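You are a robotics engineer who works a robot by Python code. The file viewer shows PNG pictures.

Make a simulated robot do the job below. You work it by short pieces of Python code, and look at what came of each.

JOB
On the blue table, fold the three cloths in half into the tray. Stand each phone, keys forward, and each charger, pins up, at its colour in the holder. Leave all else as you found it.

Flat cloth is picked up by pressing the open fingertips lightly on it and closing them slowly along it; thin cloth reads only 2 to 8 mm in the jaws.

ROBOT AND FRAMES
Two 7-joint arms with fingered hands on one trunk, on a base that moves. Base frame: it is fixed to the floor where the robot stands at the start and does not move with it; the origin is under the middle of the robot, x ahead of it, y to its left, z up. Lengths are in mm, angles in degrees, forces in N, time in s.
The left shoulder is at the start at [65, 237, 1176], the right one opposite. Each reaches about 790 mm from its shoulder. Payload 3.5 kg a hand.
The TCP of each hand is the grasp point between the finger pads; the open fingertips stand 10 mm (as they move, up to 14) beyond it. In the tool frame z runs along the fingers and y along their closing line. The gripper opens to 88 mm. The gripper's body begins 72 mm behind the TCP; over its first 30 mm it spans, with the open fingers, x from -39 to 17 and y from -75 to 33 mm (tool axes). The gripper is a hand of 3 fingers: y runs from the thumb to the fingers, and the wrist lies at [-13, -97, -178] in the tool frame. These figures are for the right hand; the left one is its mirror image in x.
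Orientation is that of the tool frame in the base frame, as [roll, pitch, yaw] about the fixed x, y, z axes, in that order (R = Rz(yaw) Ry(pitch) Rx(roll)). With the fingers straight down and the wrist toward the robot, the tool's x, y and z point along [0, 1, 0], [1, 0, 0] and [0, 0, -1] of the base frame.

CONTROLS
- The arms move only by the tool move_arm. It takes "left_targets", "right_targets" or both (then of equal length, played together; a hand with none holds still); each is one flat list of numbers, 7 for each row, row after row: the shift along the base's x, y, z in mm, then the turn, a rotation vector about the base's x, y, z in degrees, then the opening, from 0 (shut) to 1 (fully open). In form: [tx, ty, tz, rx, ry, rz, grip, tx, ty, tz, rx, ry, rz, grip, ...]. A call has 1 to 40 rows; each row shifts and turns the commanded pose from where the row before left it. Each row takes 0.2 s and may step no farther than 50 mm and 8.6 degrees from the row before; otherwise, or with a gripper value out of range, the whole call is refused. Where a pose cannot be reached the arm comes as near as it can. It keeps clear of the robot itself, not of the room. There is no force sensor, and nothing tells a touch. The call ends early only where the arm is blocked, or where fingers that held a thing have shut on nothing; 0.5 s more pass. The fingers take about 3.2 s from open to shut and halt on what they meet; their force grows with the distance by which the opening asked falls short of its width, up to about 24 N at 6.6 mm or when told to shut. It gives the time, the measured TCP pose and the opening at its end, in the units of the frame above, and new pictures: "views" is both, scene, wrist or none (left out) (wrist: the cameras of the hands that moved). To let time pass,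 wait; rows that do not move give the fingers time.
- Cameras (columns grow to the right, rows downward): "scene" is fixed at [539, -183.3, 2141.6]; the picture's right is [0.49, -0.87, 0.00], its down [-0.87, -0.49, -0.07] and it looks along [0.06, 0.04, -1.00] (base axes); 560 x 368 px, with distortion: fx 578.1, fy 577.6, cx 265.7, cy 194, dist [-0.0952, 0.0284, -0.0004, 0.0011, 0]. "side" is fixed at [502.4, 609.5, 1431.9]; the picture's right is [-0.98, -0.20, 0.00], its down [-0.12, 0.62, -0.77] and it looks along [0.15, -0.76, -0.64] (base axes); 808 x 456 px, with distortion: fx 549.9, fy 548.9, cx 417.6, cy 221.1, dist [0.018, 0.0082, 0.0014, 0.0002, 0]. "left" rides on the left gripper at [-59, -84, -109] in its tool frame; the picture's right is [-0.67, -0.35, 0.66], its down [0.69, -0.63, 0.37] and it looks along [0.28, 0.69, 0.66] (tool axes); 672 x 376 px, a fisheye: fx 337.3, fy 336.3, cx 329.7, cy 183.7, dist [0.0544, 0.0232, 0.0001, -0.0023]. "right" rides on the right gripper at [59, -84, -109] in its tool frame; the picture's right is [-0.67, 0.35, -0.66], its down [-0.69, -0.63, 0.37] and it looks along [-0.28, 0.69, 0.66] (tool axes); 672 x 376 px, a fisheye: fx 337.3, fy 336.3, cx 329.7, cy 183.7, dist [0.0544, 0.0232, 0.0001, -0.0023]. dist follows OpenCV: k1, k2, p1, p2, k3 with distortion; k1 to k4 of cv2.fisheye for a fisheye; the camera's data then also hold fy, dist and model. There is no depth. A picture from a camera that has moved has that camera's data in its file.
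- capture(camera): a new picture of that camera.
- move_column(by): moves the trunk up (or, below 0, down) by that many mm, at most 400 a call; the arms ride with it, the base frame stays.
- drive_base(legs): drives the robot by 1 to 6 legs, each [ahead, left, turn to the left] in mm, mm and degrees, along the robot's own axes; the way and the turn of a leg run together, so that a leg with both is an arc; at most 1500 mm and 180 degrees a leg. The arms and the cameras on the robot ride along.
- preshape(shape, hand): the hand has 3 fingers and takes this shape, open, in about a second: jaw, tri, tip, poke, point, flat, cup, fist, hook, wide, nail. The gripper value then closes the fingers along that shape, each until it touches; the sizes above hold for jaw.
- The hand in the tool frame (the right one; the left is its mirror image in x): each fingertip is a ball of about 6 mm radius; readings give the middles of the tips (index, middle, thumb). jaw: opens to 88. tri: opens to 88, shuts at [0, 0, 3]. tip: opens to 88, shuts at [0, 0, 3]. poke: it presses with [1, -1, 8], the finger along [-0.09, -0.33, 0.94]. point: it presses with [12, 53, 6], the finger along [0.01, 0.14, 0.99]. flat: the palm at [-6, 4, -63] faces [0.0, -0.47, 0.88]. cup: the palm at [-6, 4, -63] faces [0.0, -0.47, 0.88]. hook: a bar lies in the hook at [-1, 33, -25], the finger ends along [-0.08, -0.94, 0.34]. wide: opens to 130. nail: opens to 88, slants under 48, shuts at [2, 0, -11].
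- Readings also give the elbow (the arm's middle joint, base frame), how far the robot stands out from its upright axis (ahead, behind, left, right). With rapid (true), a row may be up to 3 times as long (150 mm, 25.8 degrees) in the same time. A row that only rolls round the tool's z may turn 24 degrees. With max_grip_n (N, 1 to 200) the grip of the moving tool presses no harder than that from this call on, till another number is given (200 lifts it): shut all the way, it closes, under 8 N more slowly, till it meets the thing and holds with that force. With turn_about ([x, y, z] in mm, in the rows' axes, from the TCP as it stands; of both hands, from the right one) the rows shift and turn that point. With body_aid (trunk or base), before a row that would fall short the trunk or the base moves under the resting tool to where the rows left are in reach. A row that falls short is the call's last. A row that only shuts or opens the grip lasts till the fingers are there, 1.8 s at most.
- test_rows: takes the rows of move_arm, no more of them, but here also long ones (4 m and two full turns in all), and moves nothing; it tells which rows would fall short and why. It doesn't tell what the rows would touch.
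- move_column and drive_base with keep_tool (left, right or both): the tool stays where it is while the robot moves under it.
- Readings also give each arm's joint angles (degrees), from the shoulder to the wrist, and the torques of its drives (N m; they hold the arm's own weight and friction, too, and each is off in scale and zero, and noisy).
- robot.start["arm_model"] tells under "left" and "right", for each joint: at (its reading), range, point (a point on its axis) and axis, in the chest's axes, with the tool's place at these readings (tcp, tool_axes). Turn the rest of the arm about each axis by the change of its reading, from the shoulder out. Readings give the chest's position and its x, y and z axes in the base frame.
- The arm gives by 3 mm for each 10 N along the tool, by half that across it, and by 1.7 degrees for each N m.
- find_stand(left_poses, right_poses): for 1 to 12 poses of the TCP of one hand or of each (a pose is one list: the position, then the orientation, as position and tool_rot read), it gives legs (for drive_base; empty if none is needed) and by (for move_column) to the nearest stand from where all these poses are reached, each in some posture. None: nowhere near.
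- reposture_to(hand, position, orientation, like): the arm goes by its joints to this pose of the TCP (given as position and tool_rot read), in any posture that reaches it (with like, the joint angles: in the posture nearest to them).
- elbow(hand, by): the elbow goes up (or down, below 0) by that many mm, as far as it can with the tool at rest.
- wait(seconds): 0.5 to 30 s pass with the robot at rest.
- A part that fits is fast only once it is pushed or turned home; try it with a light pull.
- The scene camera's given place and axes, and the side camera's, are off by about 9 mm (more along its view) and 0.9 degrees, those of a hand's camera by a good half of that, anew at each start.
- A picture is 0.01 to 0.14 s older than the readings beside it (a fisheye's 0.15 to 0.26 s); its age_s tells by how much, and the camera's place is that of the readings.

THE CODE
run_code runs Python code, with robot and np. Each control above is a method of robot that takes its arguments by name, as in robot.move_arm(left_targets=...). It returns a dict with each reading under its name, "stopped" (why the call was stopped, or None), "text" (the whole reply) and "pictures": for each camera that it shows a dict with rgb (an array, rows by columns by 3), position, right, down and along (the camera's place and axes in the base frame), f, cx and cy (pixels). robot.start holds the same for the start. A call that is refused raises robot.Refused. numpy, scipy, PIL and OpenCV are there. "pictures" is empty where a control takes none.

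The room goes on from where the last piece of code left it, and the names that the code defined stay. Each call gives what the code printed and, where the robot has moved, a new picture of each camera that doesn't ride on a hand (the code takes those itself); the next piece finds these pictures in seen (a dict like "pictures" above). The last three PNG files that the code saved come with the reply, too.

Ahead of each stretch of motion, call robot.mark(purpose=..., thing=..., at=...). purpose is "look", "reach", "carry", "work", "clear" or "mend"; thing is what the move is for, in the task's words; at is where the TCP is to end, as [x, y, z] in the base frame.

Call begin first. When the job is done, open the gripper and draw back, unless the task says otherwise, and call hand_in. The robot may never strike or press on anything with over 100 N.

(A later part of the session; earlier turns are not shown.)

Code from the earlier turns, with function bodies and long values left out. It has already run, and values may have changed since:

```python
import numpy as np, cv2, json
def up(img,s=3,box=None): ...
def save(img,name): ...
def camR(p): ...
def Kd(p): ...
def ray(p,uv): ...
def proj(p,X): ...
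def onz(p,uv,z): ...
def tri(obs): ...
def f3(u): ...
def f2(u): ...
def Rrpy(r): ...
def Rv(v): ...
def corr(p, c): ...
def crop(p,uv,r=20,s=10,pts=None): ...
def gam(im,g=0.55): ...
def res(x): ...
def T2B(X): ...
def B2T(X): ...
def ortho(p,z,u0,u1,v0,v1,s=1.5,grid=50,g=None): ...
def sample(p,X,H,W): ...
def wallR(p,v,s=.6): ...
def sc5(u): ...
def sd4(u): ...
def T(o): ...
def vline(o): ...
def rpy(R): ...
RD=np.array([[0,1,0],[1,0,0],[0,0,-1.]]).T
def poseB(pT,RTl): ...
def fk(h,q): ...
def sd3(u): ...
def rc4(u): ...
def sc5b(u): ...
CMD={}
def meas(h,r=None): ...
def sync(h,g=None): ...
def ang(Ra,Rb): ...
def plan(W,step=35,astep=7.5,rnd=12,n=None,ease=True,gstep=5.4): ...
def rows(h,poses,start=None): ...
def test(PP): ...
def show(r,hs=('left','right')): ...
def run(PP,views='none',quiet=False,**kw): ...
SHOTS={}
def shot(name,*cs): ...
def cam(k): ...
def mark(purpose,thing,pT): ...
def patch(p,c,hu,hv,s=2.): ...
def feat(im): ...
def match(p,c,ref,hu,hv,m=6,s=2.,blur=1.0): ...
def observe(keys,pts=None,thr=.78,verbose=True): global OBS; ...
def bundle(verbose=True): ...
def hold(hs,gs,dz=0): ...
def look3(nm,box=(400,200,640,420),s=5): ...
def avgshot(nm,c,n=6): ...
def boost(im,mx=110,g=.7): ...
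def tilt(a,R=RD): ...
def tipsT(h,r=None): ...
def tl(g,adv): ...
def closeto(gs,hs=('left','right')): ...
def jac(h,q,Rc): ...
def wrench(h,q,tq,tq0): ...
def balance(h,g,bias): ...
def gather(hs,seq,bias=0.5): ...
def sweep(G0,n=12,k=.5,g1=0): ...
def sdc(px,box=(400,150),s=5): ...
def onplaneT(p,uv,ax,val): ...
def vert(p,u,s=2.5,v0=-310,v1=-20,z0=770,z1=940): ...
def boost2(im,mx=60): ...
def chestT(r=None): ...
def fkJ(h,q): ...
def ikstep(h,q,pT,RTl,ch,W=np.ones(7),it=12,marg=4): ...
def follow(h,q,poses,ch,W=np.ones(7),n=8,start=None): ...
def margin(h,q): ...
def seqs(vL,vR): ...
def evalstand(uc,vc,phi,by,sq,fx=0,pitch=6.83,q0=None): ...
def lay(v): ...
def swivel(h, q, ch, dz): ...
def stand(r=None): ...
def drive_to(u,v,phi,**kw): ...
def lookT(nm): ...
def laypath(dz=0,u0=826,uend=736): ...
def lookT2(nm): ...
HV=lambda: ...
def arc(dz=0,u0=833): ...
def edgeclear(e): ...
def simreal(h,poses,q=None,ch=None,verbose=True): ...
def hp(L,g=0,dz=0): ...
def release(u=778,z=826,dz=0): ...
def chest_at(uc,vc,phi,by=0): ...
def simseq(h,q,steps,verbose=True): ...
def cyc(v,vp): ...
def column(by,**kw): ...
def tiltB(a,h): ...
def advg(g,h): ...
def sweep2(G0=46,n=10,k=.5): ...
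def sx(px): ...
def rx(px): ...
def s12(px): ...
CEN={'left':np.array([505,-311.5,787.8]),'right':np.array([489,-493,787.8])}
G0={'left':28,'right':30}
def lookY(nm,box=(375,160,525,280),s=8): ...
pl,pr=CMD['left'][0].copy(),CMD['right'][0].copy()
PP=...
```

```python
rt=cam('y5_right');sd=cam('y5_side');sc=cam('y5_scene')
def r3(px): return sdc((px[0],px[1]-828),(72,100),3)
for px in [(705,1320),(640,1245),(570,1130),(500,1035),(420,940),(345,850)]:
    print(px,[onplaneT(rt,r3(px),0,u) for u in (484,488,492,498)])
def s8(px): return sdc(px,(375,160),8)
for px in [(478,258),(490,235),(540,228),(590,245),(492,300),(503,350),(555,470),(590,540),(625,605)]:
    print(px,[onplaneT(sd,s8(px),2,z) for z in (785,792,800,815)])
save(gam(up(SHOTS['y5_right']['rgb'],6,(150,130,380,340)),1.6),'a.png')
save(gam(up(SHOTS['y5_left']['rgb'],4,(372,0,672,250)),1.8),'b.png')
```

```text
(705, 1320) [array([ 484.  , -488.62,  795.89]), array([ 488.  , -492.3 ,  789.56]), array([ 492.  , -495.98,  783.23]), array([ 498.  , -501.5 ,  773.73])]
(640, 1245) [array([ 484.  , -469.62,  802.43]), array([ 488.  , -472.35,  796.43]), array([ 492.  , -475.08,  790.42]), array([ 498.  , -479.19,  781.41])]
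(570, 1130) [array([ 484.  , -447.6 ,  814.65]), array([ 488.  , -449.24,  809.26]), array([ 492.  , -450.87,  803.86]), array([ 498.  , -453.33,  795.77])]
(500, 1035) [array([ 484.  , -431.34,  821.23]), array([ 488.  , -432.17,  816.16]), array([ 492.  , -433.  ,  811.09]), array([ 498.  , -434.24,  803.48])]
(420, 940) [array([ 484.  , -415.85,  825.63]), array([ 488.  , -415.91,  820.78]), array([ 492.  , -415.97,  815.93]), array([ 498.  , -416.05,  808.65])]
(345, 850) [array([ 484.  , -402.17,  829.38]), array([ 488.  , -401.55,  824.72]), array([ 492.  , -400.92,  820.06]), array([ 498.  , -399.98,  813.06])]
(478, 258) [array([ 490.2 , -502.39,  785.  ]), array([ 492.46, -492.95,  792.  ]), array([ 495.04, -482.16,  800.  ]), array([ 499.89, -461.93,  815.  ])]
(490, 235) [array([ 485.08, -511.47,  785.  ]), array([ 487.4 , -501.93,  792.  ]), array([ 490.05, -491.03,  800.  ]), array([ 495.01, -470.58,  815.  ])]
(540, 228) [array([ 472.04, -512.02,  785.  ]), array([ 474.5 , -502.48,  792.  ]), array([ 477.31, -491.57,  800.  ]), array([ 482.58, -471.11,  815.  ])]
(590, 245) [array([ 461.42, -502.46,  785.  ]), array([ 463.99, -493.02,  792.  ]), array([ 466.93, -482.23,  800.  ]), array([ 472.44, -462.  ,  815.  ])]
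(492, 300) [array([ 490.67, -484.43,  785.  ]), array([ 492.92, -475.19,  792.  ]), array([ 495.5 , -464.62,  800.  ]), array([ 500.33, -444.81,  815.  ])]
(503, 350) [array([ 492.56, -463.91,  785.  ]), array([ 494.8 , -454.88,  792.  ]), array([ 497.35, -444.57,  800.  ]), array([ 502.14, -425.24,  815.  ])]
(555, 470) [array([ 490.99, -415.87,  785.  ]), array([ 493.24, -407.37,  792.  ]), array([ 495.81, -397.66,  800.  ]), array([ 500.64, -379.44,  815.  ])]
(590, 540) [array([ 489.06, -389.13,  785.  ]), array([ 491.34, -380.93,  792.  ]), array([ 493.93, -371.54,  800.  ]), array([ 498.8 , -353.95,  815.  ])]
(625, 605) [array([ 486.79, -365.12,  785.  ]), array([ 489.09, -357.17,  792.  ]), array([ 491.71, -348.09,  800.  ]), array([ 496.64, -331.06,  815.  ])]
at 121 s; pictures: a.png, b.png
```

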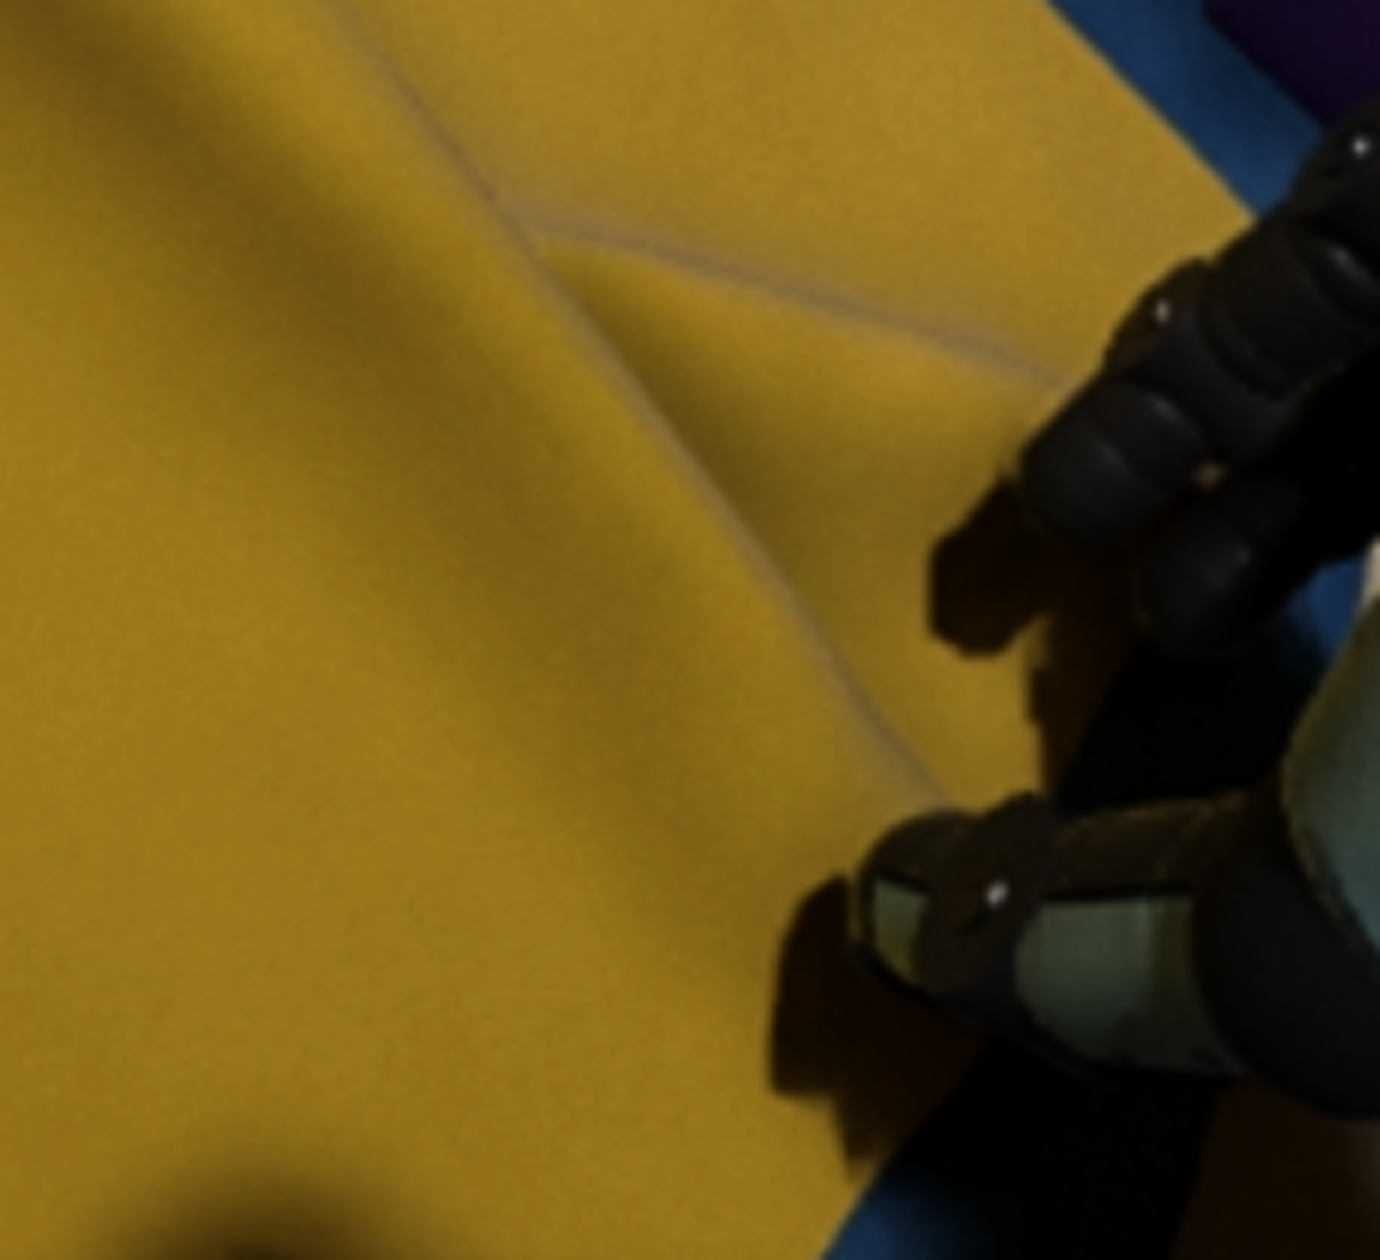

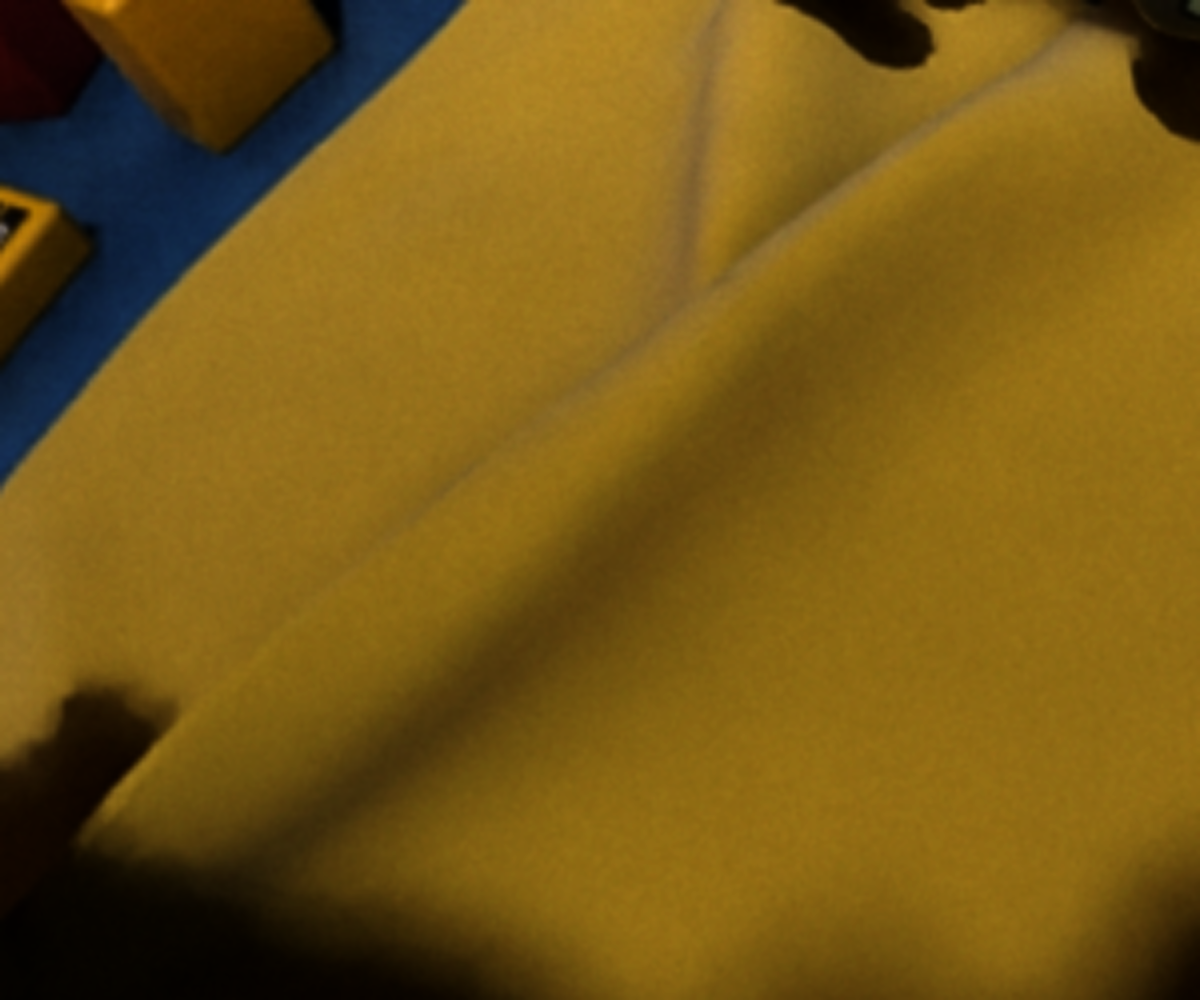

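```python
pl,pr=CMD['left'][0].copy(),CMD['right'][0].copy()
W={'left':[((490,-305,803),tiltB(5,'left'),0),((482,-296,793),tiltB(5,'left'),0),((478,-280,792),tiltB(5,'left'),0)],
   'right':[((480,-478,817),tiltB(2,'right'),38),((474,-472,817),tiltB(1,'right'),42),((470,-462,817),tiltB(1,'right'),44)]}
PP=plan(W,step=8);print(len(PP['left']))
r=run(PP)
def lookY(nm,box=(375,170,545,300),s=8,ob=(330,630,-530,-220)):
    shot(nm,'scene','side','left','right')
    save(gam(up(SHOTS[nm+'_side']['rgb'],s,box),.8),'a.png')
    save(gam(np.vstack([up(SHOTS[nm+'_left']['rgb'],3,(150,100,600,376)),up(SHOTS[nm+'_right']['rgb'],3,(72,100,522,376))]),.7),'b.png')
    save(gam(ortho(cam(nm+'_scene'),781,*ob,3,20),.9),'c.png')
lookY('y6')
```

```text
9
left at [ 477.72 -280.59  792.4 ] err [-0.28 -0.59  0.4 ] rot [-0.11 -0.09 -0.1 ] open 4.8 elbow [292.71  13.05 891.  ] q [17.4, 21.8, -46.8, 120.7, 21.6, -113.2, 100.2]
   tips [[-4.4, 6.5, 3.0], [9.4, 6.0, 2.0], [1.0, -1.7, 0.8]] tq [5.36, 2.09, 2.2, 5.03, 0.06, -0.55, -0.05]
right at [ 470.12 -463.31  816.2 ] err [ 0.12 -1.31 -0.8 ] rot [-0.23 -0.28 -0.1 ] open 42.8 elbow [ 125.81 -575.1   884.  ] q [18.8, 12.7, -30.7, 115.7, 31.0, -102.0, 60.4]
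   tips [[4.9, 26.5, 3.2], [-9.6, 27.8, 3.5], [-0.7, -28.0, 2.7]] tq [6.64, -1.01, 1.55, 5.0, -0.18, 0.26, 0.05]
t 122.8 chest [  81.35 -263.94 1172.9 ] travel [-249.0, 205.0]
at 123 s; pictures: scene, side, a.png, b.png, c.png
```

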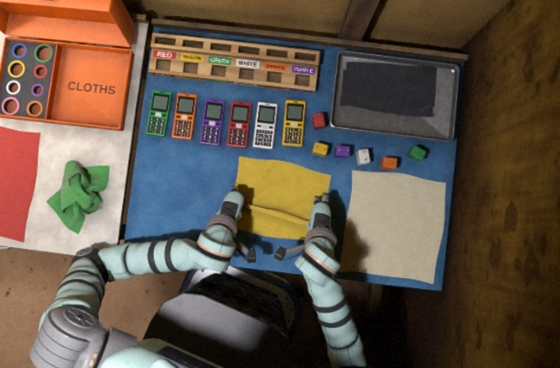

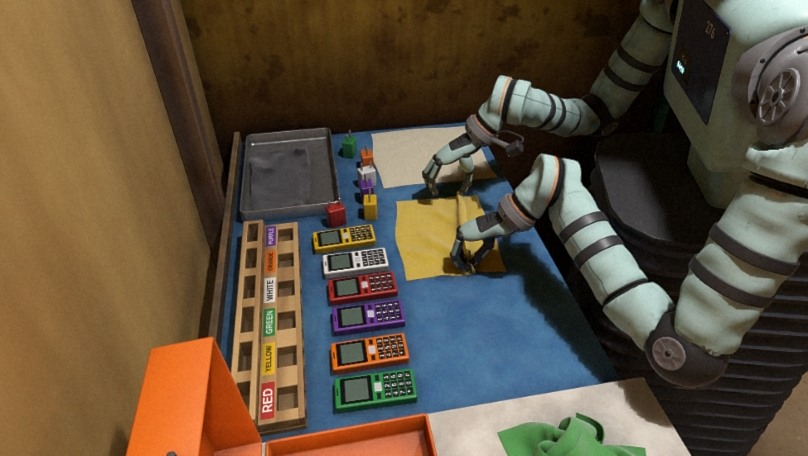

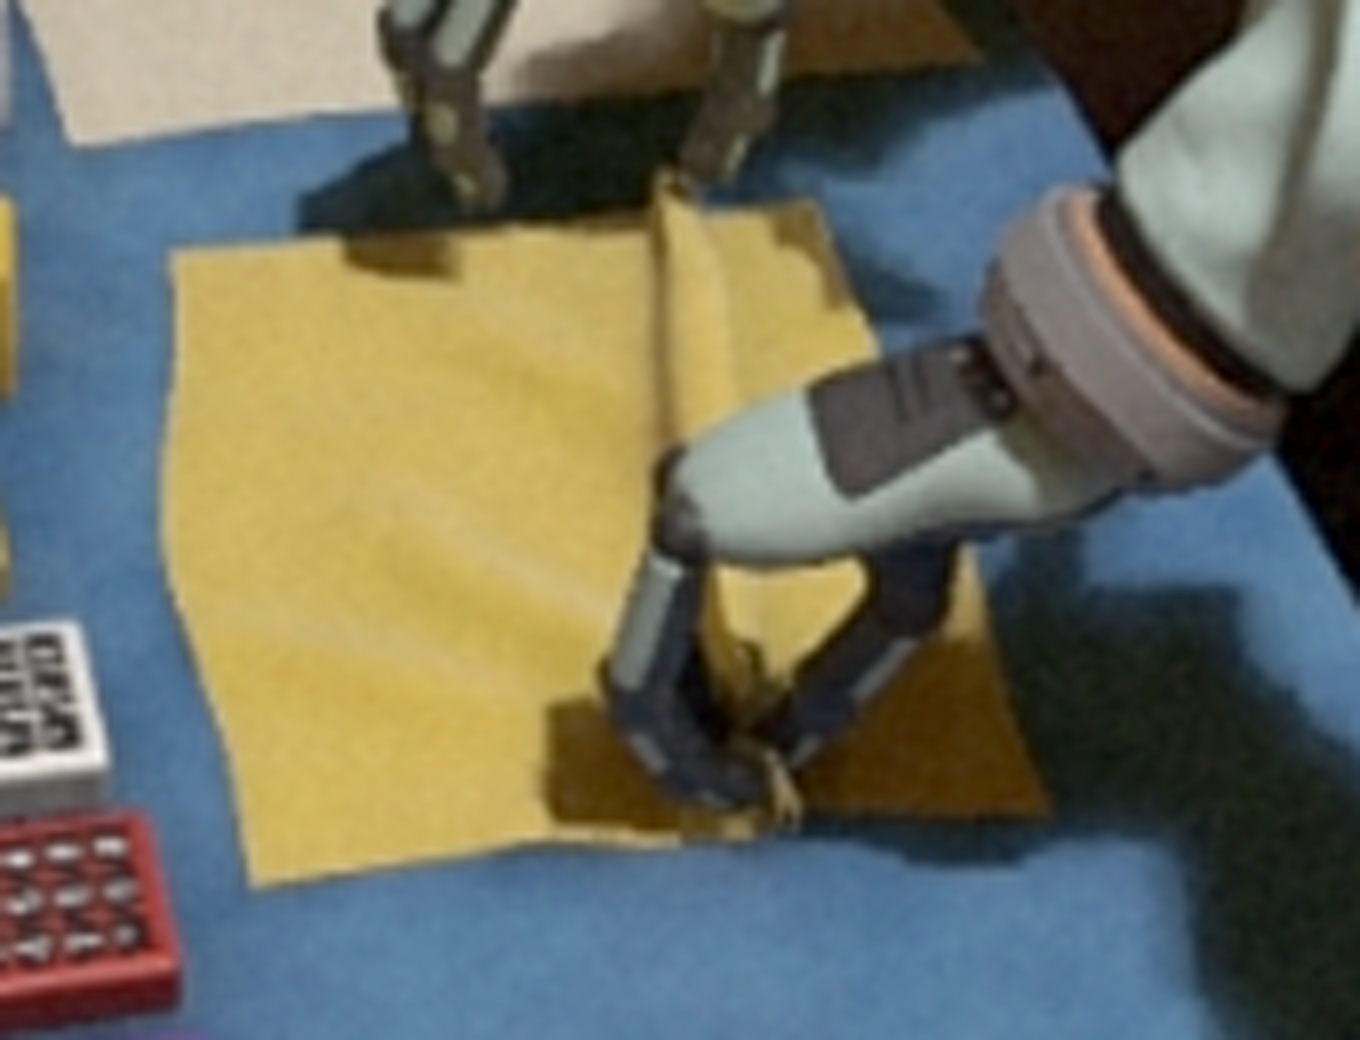

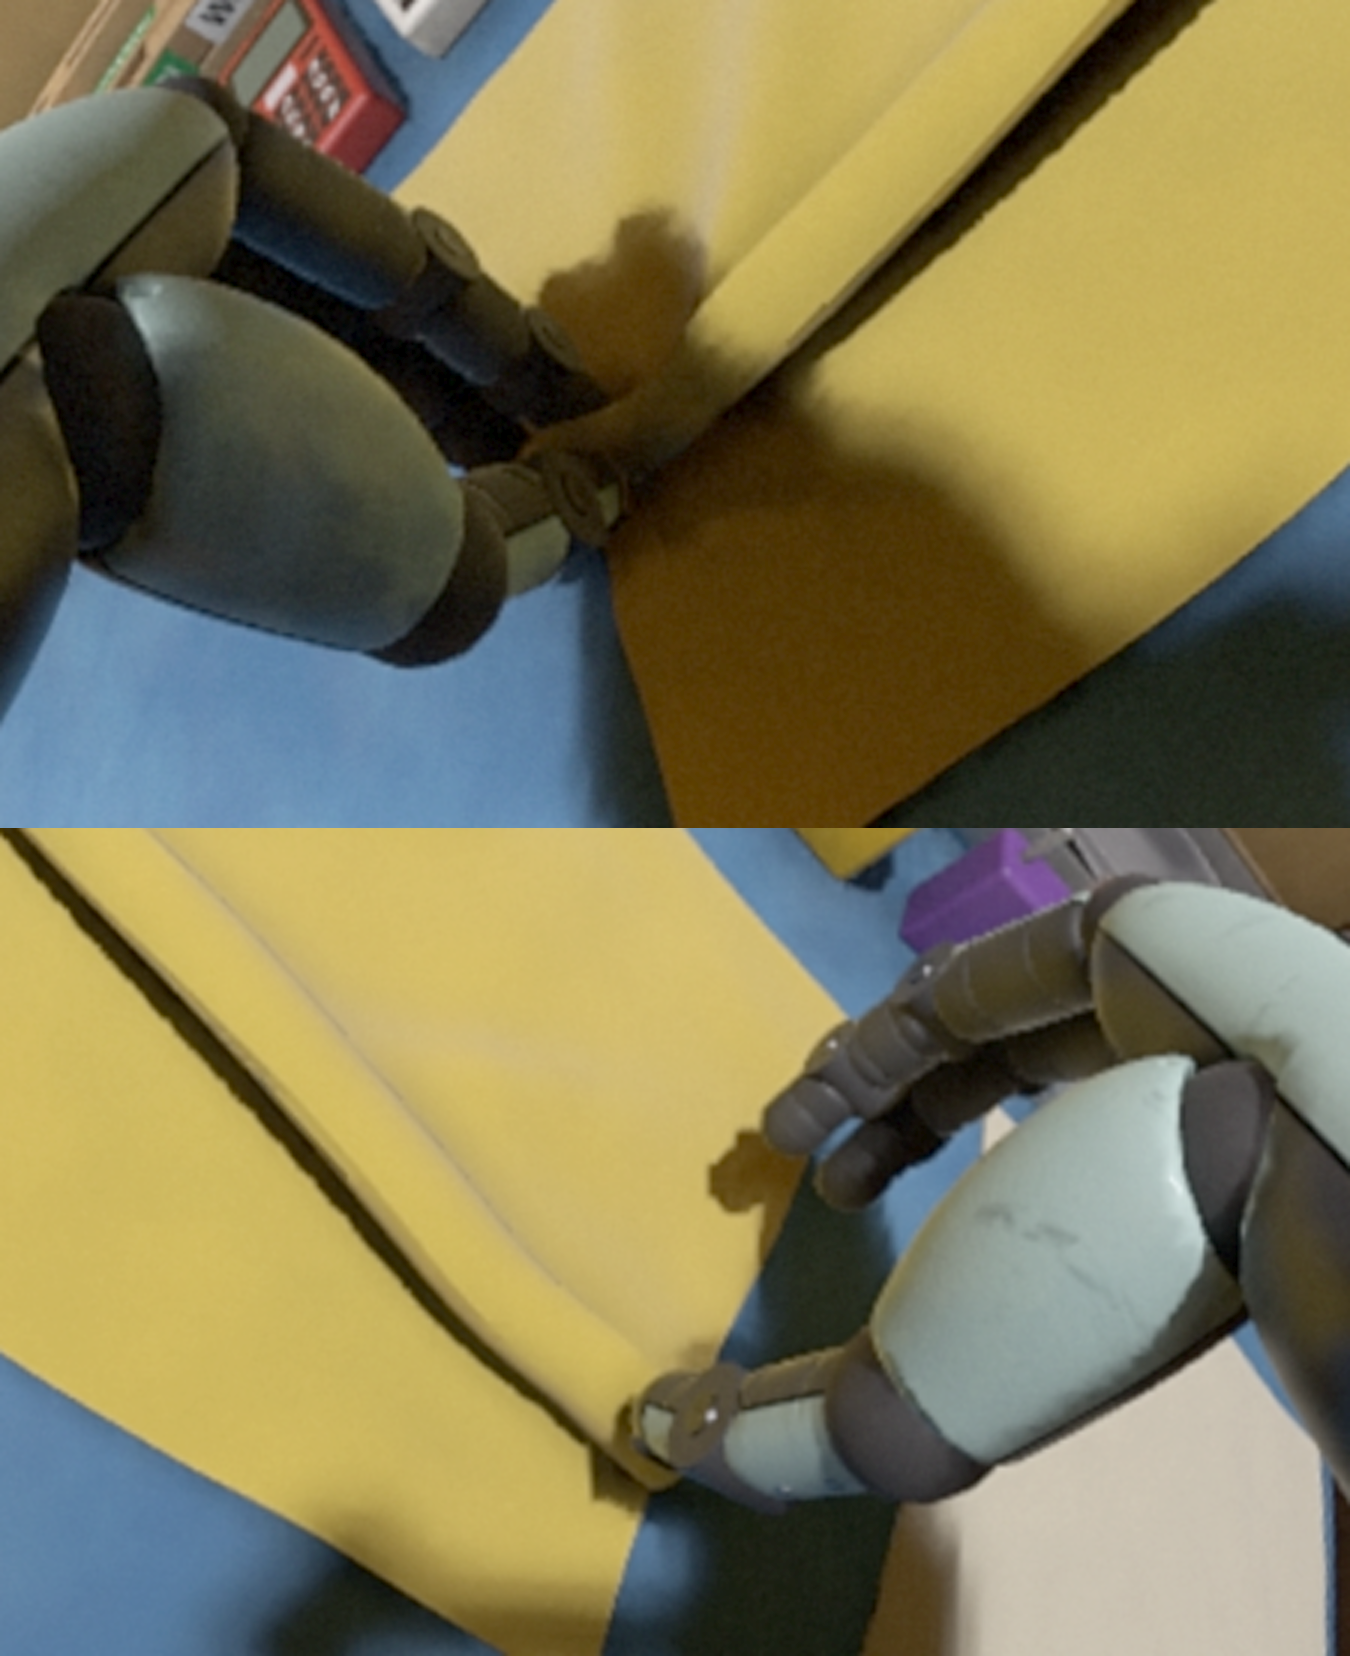

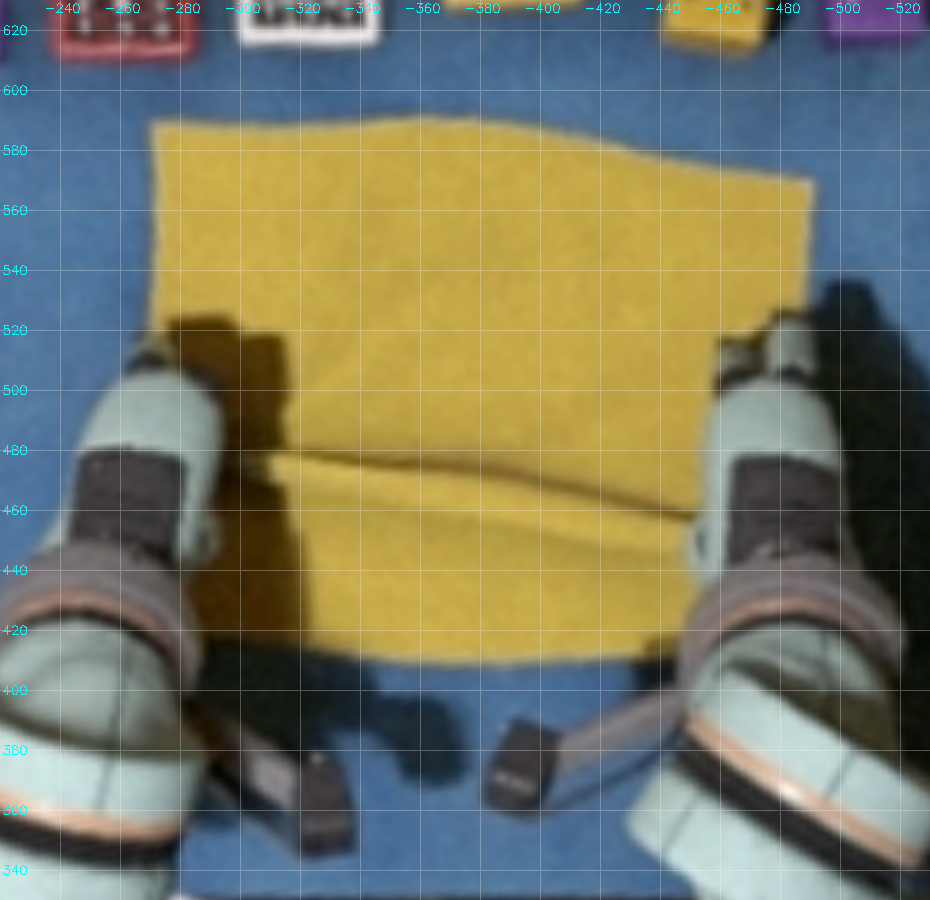

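```python
sd=cam('y6_side')
def s8(px): return sdc(px,(375,170),8)
for nm,px in dict(FL=(252,888),NL=(1052,815),FR=(170,253),NR=(815,200)).items(): print(nm,onplaneT(sd,s8(px),2,781.6))
BASE={h:Rv([0,0,-5])@RD for h in CMD}
tL=np.array([438,-288,0.]);tR=np.array([426,-456,0.])
def thumbTCP(t,z,d=0): return np.array([t[0]+35-d*.996,t[1]-3+d*.087,z])
W={'left':[((478,-280.5,794),tiltB(5,'left'),16),((478,-283,806),tiltB(6,'left'),34),((476,-288,818),tiltB(8,'left'),52),(thumbTCP(tL,808),tiltB(10,'left'),60),(thumbTCP(tL,794.2),tiltB(10,'left'),60)],
   'right':[((469,-462,817),tiltB(2,'right'),46),((467,-461,818),tiltB(5,'right'),50),((464,-460,818),tiltB(8,'right'),56),(thumbTCP(tR,808),tiltB(10,'right'),60),(thumbTCP(tR,794.2),tiltB(10,'right'),60)]}
PP=plan(W,step=[12,12,12,12,7]);print(len(PP['left']))
for h in PP: simreal(h,[PP[h][-1],(thumbTCP(tL if h=='left' else tR,794.2,56),PP[h][-1][1])])
test(PP)
```

```text
FL [ 589.54 -271.11  781.6 ]
NL [ 420.46 -260.14  781.6 ]
FR [ 570.17 -490.7   781.6 ]
NR [ 408.63 -481.74  781.6 ]
15
   l [ 473. -291.  794.] e 0 d 347 m 25 el [292.   7. 889.] edge 115 q [  18.   21.  -51.  119.   14. -113.  104.]
   l [ 417. -286.  794.] e 0 d 324 m 19 el [251.  12. 879.] edge 126 q [  11.   19.  -57.  125.    8. -117.  107.]
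   r [ 461. -459.  794.] e 0 d 359 m 28 el [  94. -605.  887.] edge 258 q [ 15.  20. -39. 116.  18. -84.  63.]
   r [ 405. -454.  794.] e 0 d 320 m 18 el [  43. -606.  885.] edge 305 q [  7.  23. -41. 126.  14. -86.  64.]
TEST 15 rows: ['every row is in reach']
at 123 s; pictures: scene, side
```

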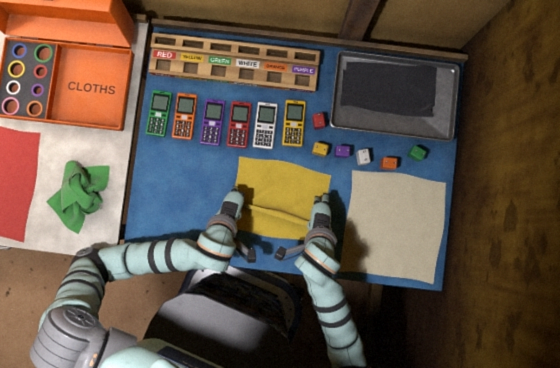

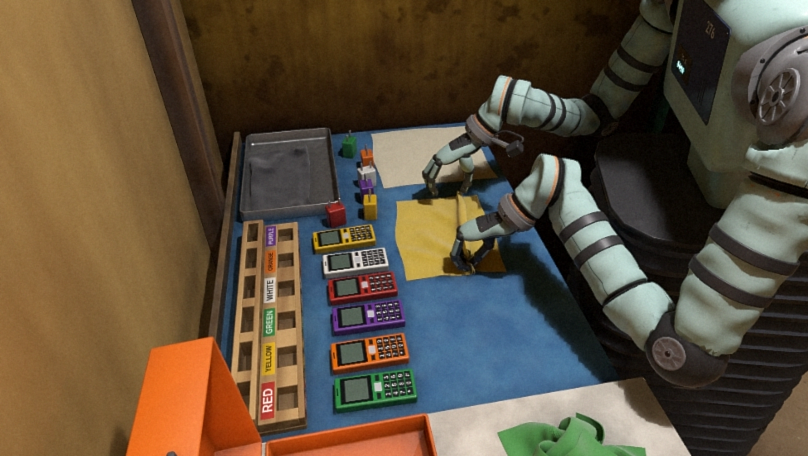

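```python
mark('mend','yellow cloth',(410,-370,794))
W={'left':[((478,-280.5,796),tiltB(5,'left'),16),((477,-284,801),tiltB(6,'left'),34),((475,-288,803),tiltB(8,'left'),52),(thumbTCP(tL,801),tiltB(10,'left'),60),(thumbTCP(tL,794.0),tiltB(10,'left'),60)],
   'right':[((468,-462,818),tiltB(2,'right'),46),((465,-461,818),tiltB(5,'right'),52),((462,-460,812),tiltB(8,'right'),58),(thumbTCP(tR,802),tiltB(10,'right'),60),(thumbTCP(tR,794.0),tiltB(10,'right'),60)]}
PP=plan(W,step=[12,12,12,10,5])
for f in (.08,.22,.4,.58,.76,.92,1):
    PP['left'].append((thumbTCP(tL,794,53*f),tiltB(10,'left'),60));PP['right'].append((thumbTCP(tR,794,58*f),tiltB(10,'right'),60))
r=run(PP)
lookY('y7',box=(385,170,565,300),s=7)
```

```text
left at [ 420.33 -286.93  797.3 ] err [ 0.12 -0.55  3.3 ] rot [-0.37  0.33 -0.1 ] open 58.8 elbow [253.86  10.88 879.  ] q [11.5, 19.1, -56.1, 125.5, 9.5, -118.2, 106.6]
   tips [[-5.5, 33.8, 4.1], [9.7, 34.5, 3.2], [0.8, -35.1, 2.6]] tq [2.05, 1.19, 0.07, 3.71, 0.49, 0.0, 0.05]
right at [ 404.59 -454.65  796.3 ] err [ 1.36 -0.7   2.3 ] rot [-0.09  0.11 -0.1 ] open 61.8 elbow [  37.63 -596.75  882.  ] q [5.0, 21.3, -39.6, 126.6, 13.3, -86.0, 61.7]
   tips [[5.1, 35.4, 2.7], [-9.7, 36.1, 3.7], [1.1, -37.2, 1.6]] tq [-0.54, 1.57, -0.59, 1.86, 0.75, -0.82, -0.03]
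t 127.7 chest [  81.16 -263.1  1173.  ] travel [-249.0, 205.0]
at 128 s; pictures: scene, side, a.png, b.png, c.png
```

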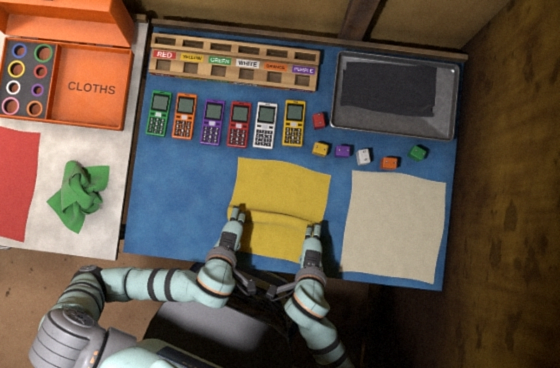

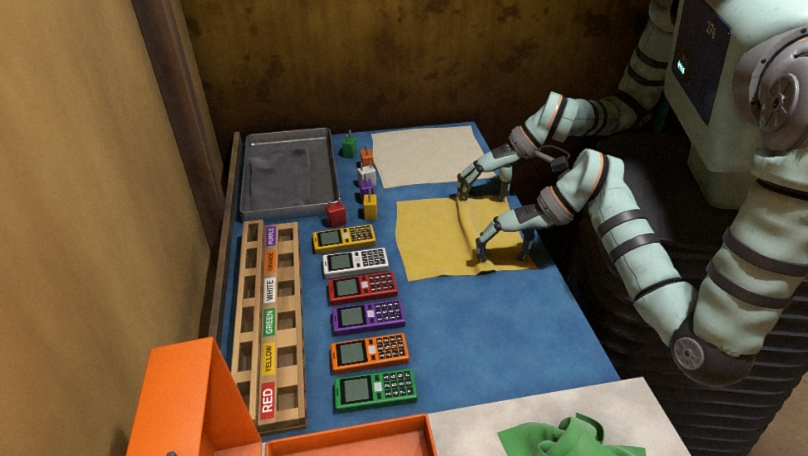

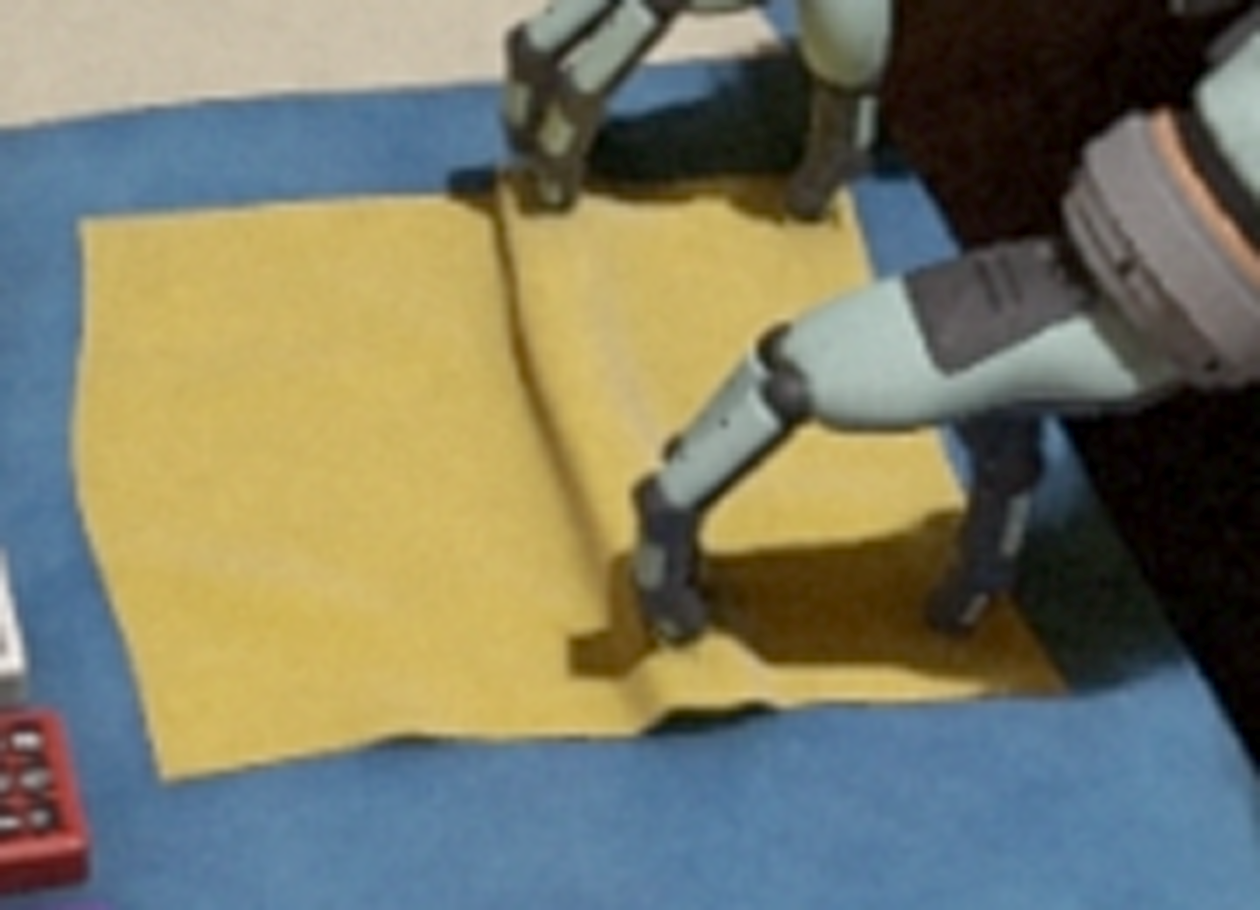

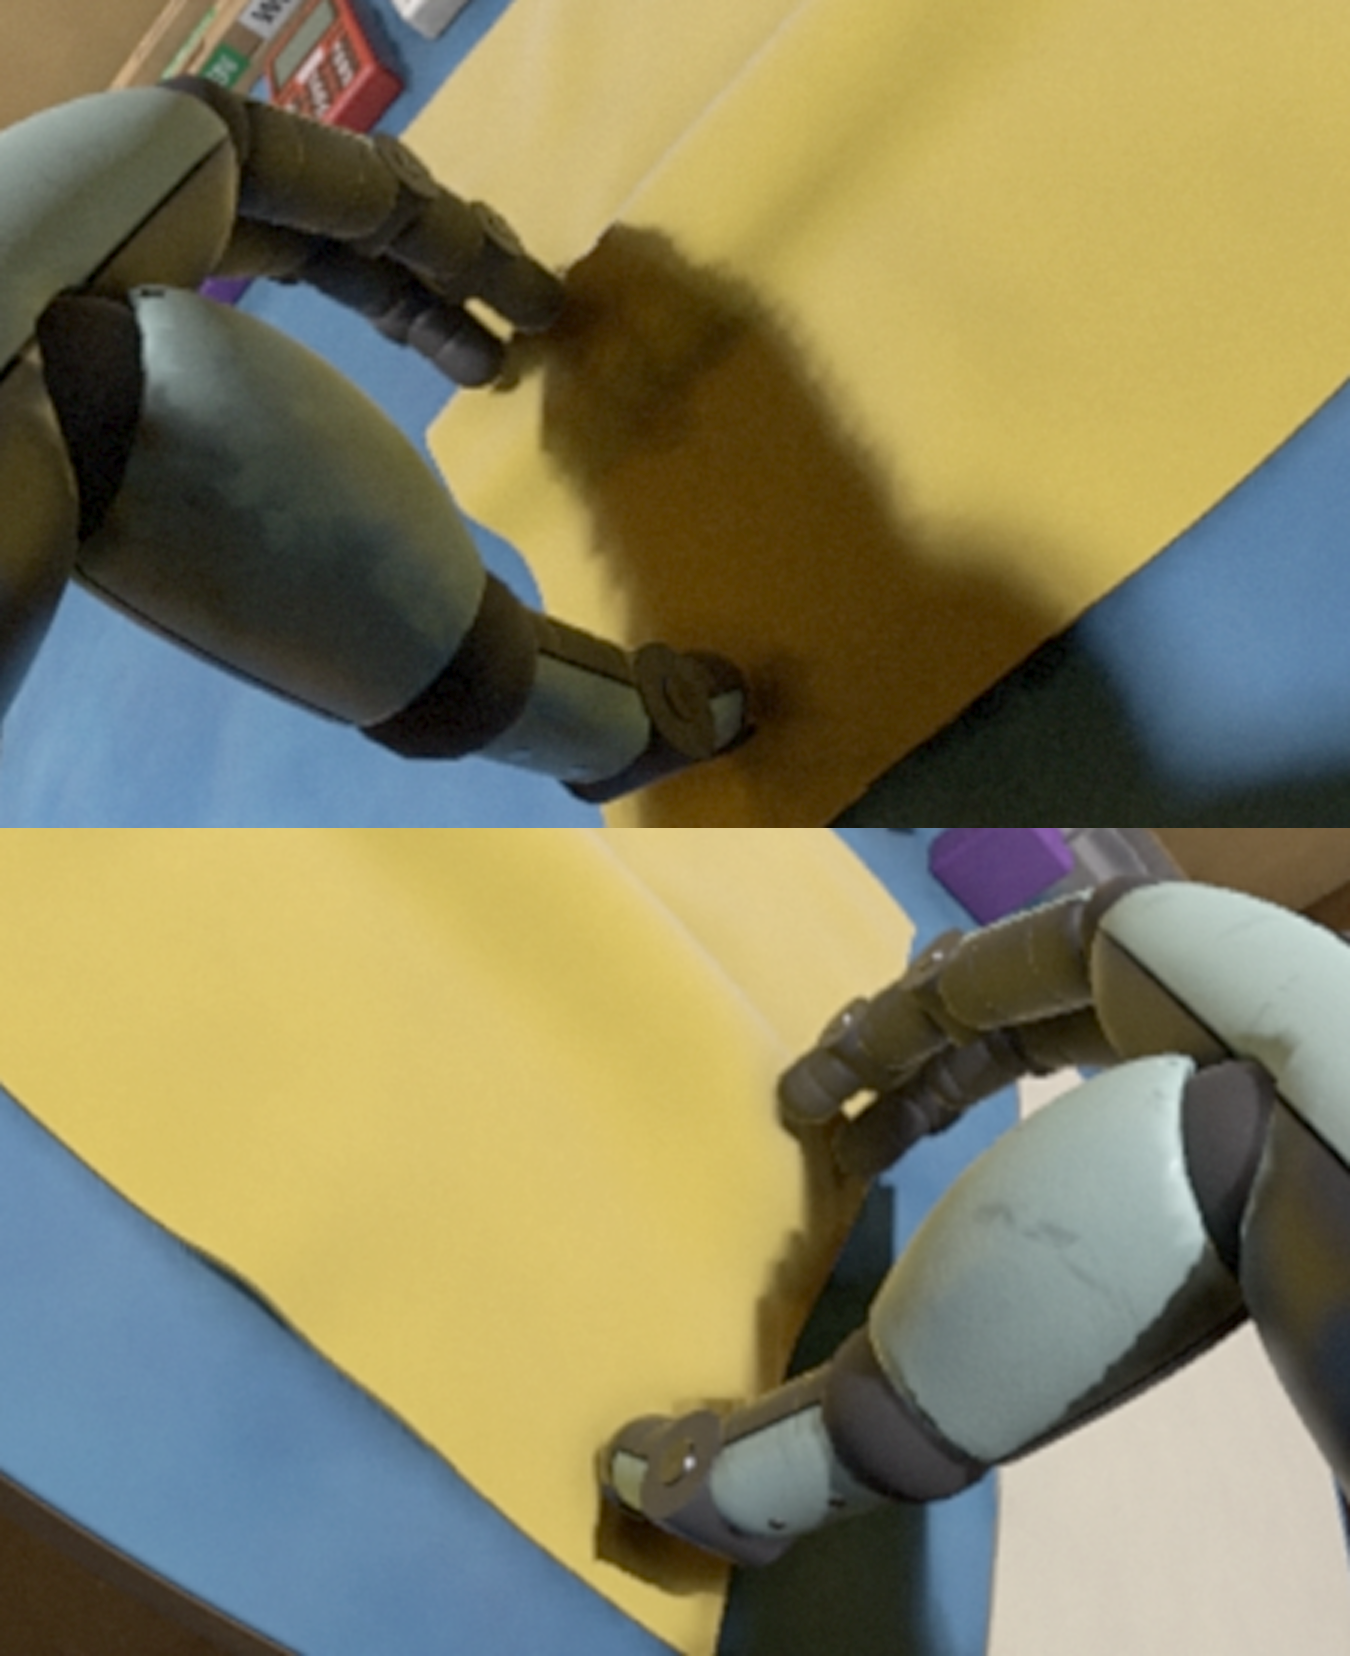

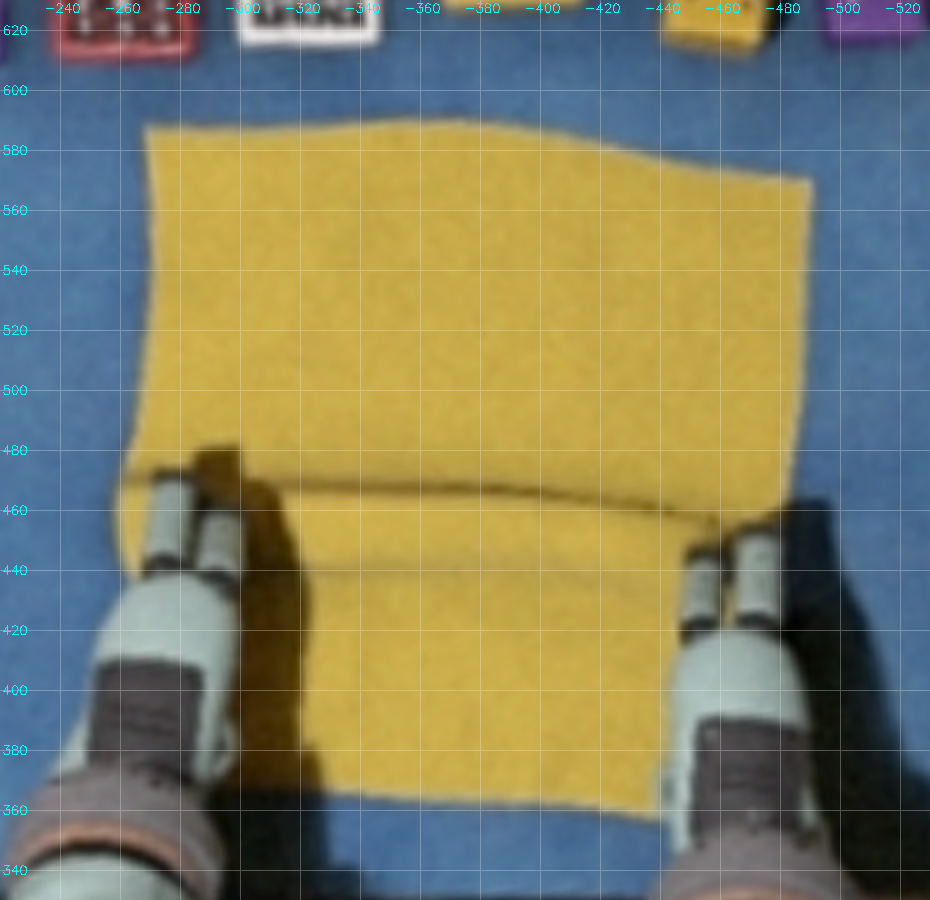

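```python
CEN={'left':np.array([477,-289,786.5]),'right':np.array([461,-462,786.3])}
PP={'left':[],'right':[]}
for d in (5,12,18,20):
    PP['left'].append((thumbTCP(tL,794,53+d),tiltB(10,'left'),60));PP['right'].append((thumbTCP(tR,794,58+d),tiltB(10,'right'),60))
old=dict(CMD)
for h in PP: CMD[h]=PP[h][-1]
P2=plan({h:[(CMD[h][0]+[2,0,12],tiltB(9,h),58),(CEN[h]+[-25,0,26],tiltB(4,h),46),(CEN[h]+[0,0,20],tiltB(1.4,h),40)] for h in PP},step=[10,25,20])
CMD.update(old)
for h in PP: PP[h]+=P2[h]
print(len(PP['left']))
r=run(PP)
lookY('y8',box=(385,170,565,300),s=7)
```

```text
11
left at [ 476.53 -289.41  806.8 ] err [-0.47 -0.41  0.3 ] rot [-0.29  0.13 -0.1 ] open 40.2 elbow [281.52 -13.7  883.  ] q [16.8, 15.6, -41.6, 120.7, 25.8, -119.5, 97.1]
   tips [[-5.6, 25.7, 3.2], [8.6, 26.0, 2.9], [0.6, -27.5, 1.5]] tq [7.55, 1.76, 1.49, 6.05, -0.43, 0.06, 0.15]
right at [ 461.82 -463.2   805.7 ] err [ 0.82 -1.2  -0.6 ] rot [0. 0. 0.] open 40.4 elbow [ 112.43 -576.    882.  ] q [16.5, 13.3, -30.9, 116.1, 29.6, -98.8, 58.0]
   tips [[5.5, 27.0, 3.6], [-9.1, 26.8, 3.0], [-0.7, -26.0, 2.3]] tq [6.64, -0.74, 1.57, 4.94, -0.2, 0.36, 0.03]
t 130.4 chest [  81.59 -263.61 1173.3 ] travel [-249.0, 205.0]
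at 130 s; pictures: scene, side, a.png, b.png, c.png
```

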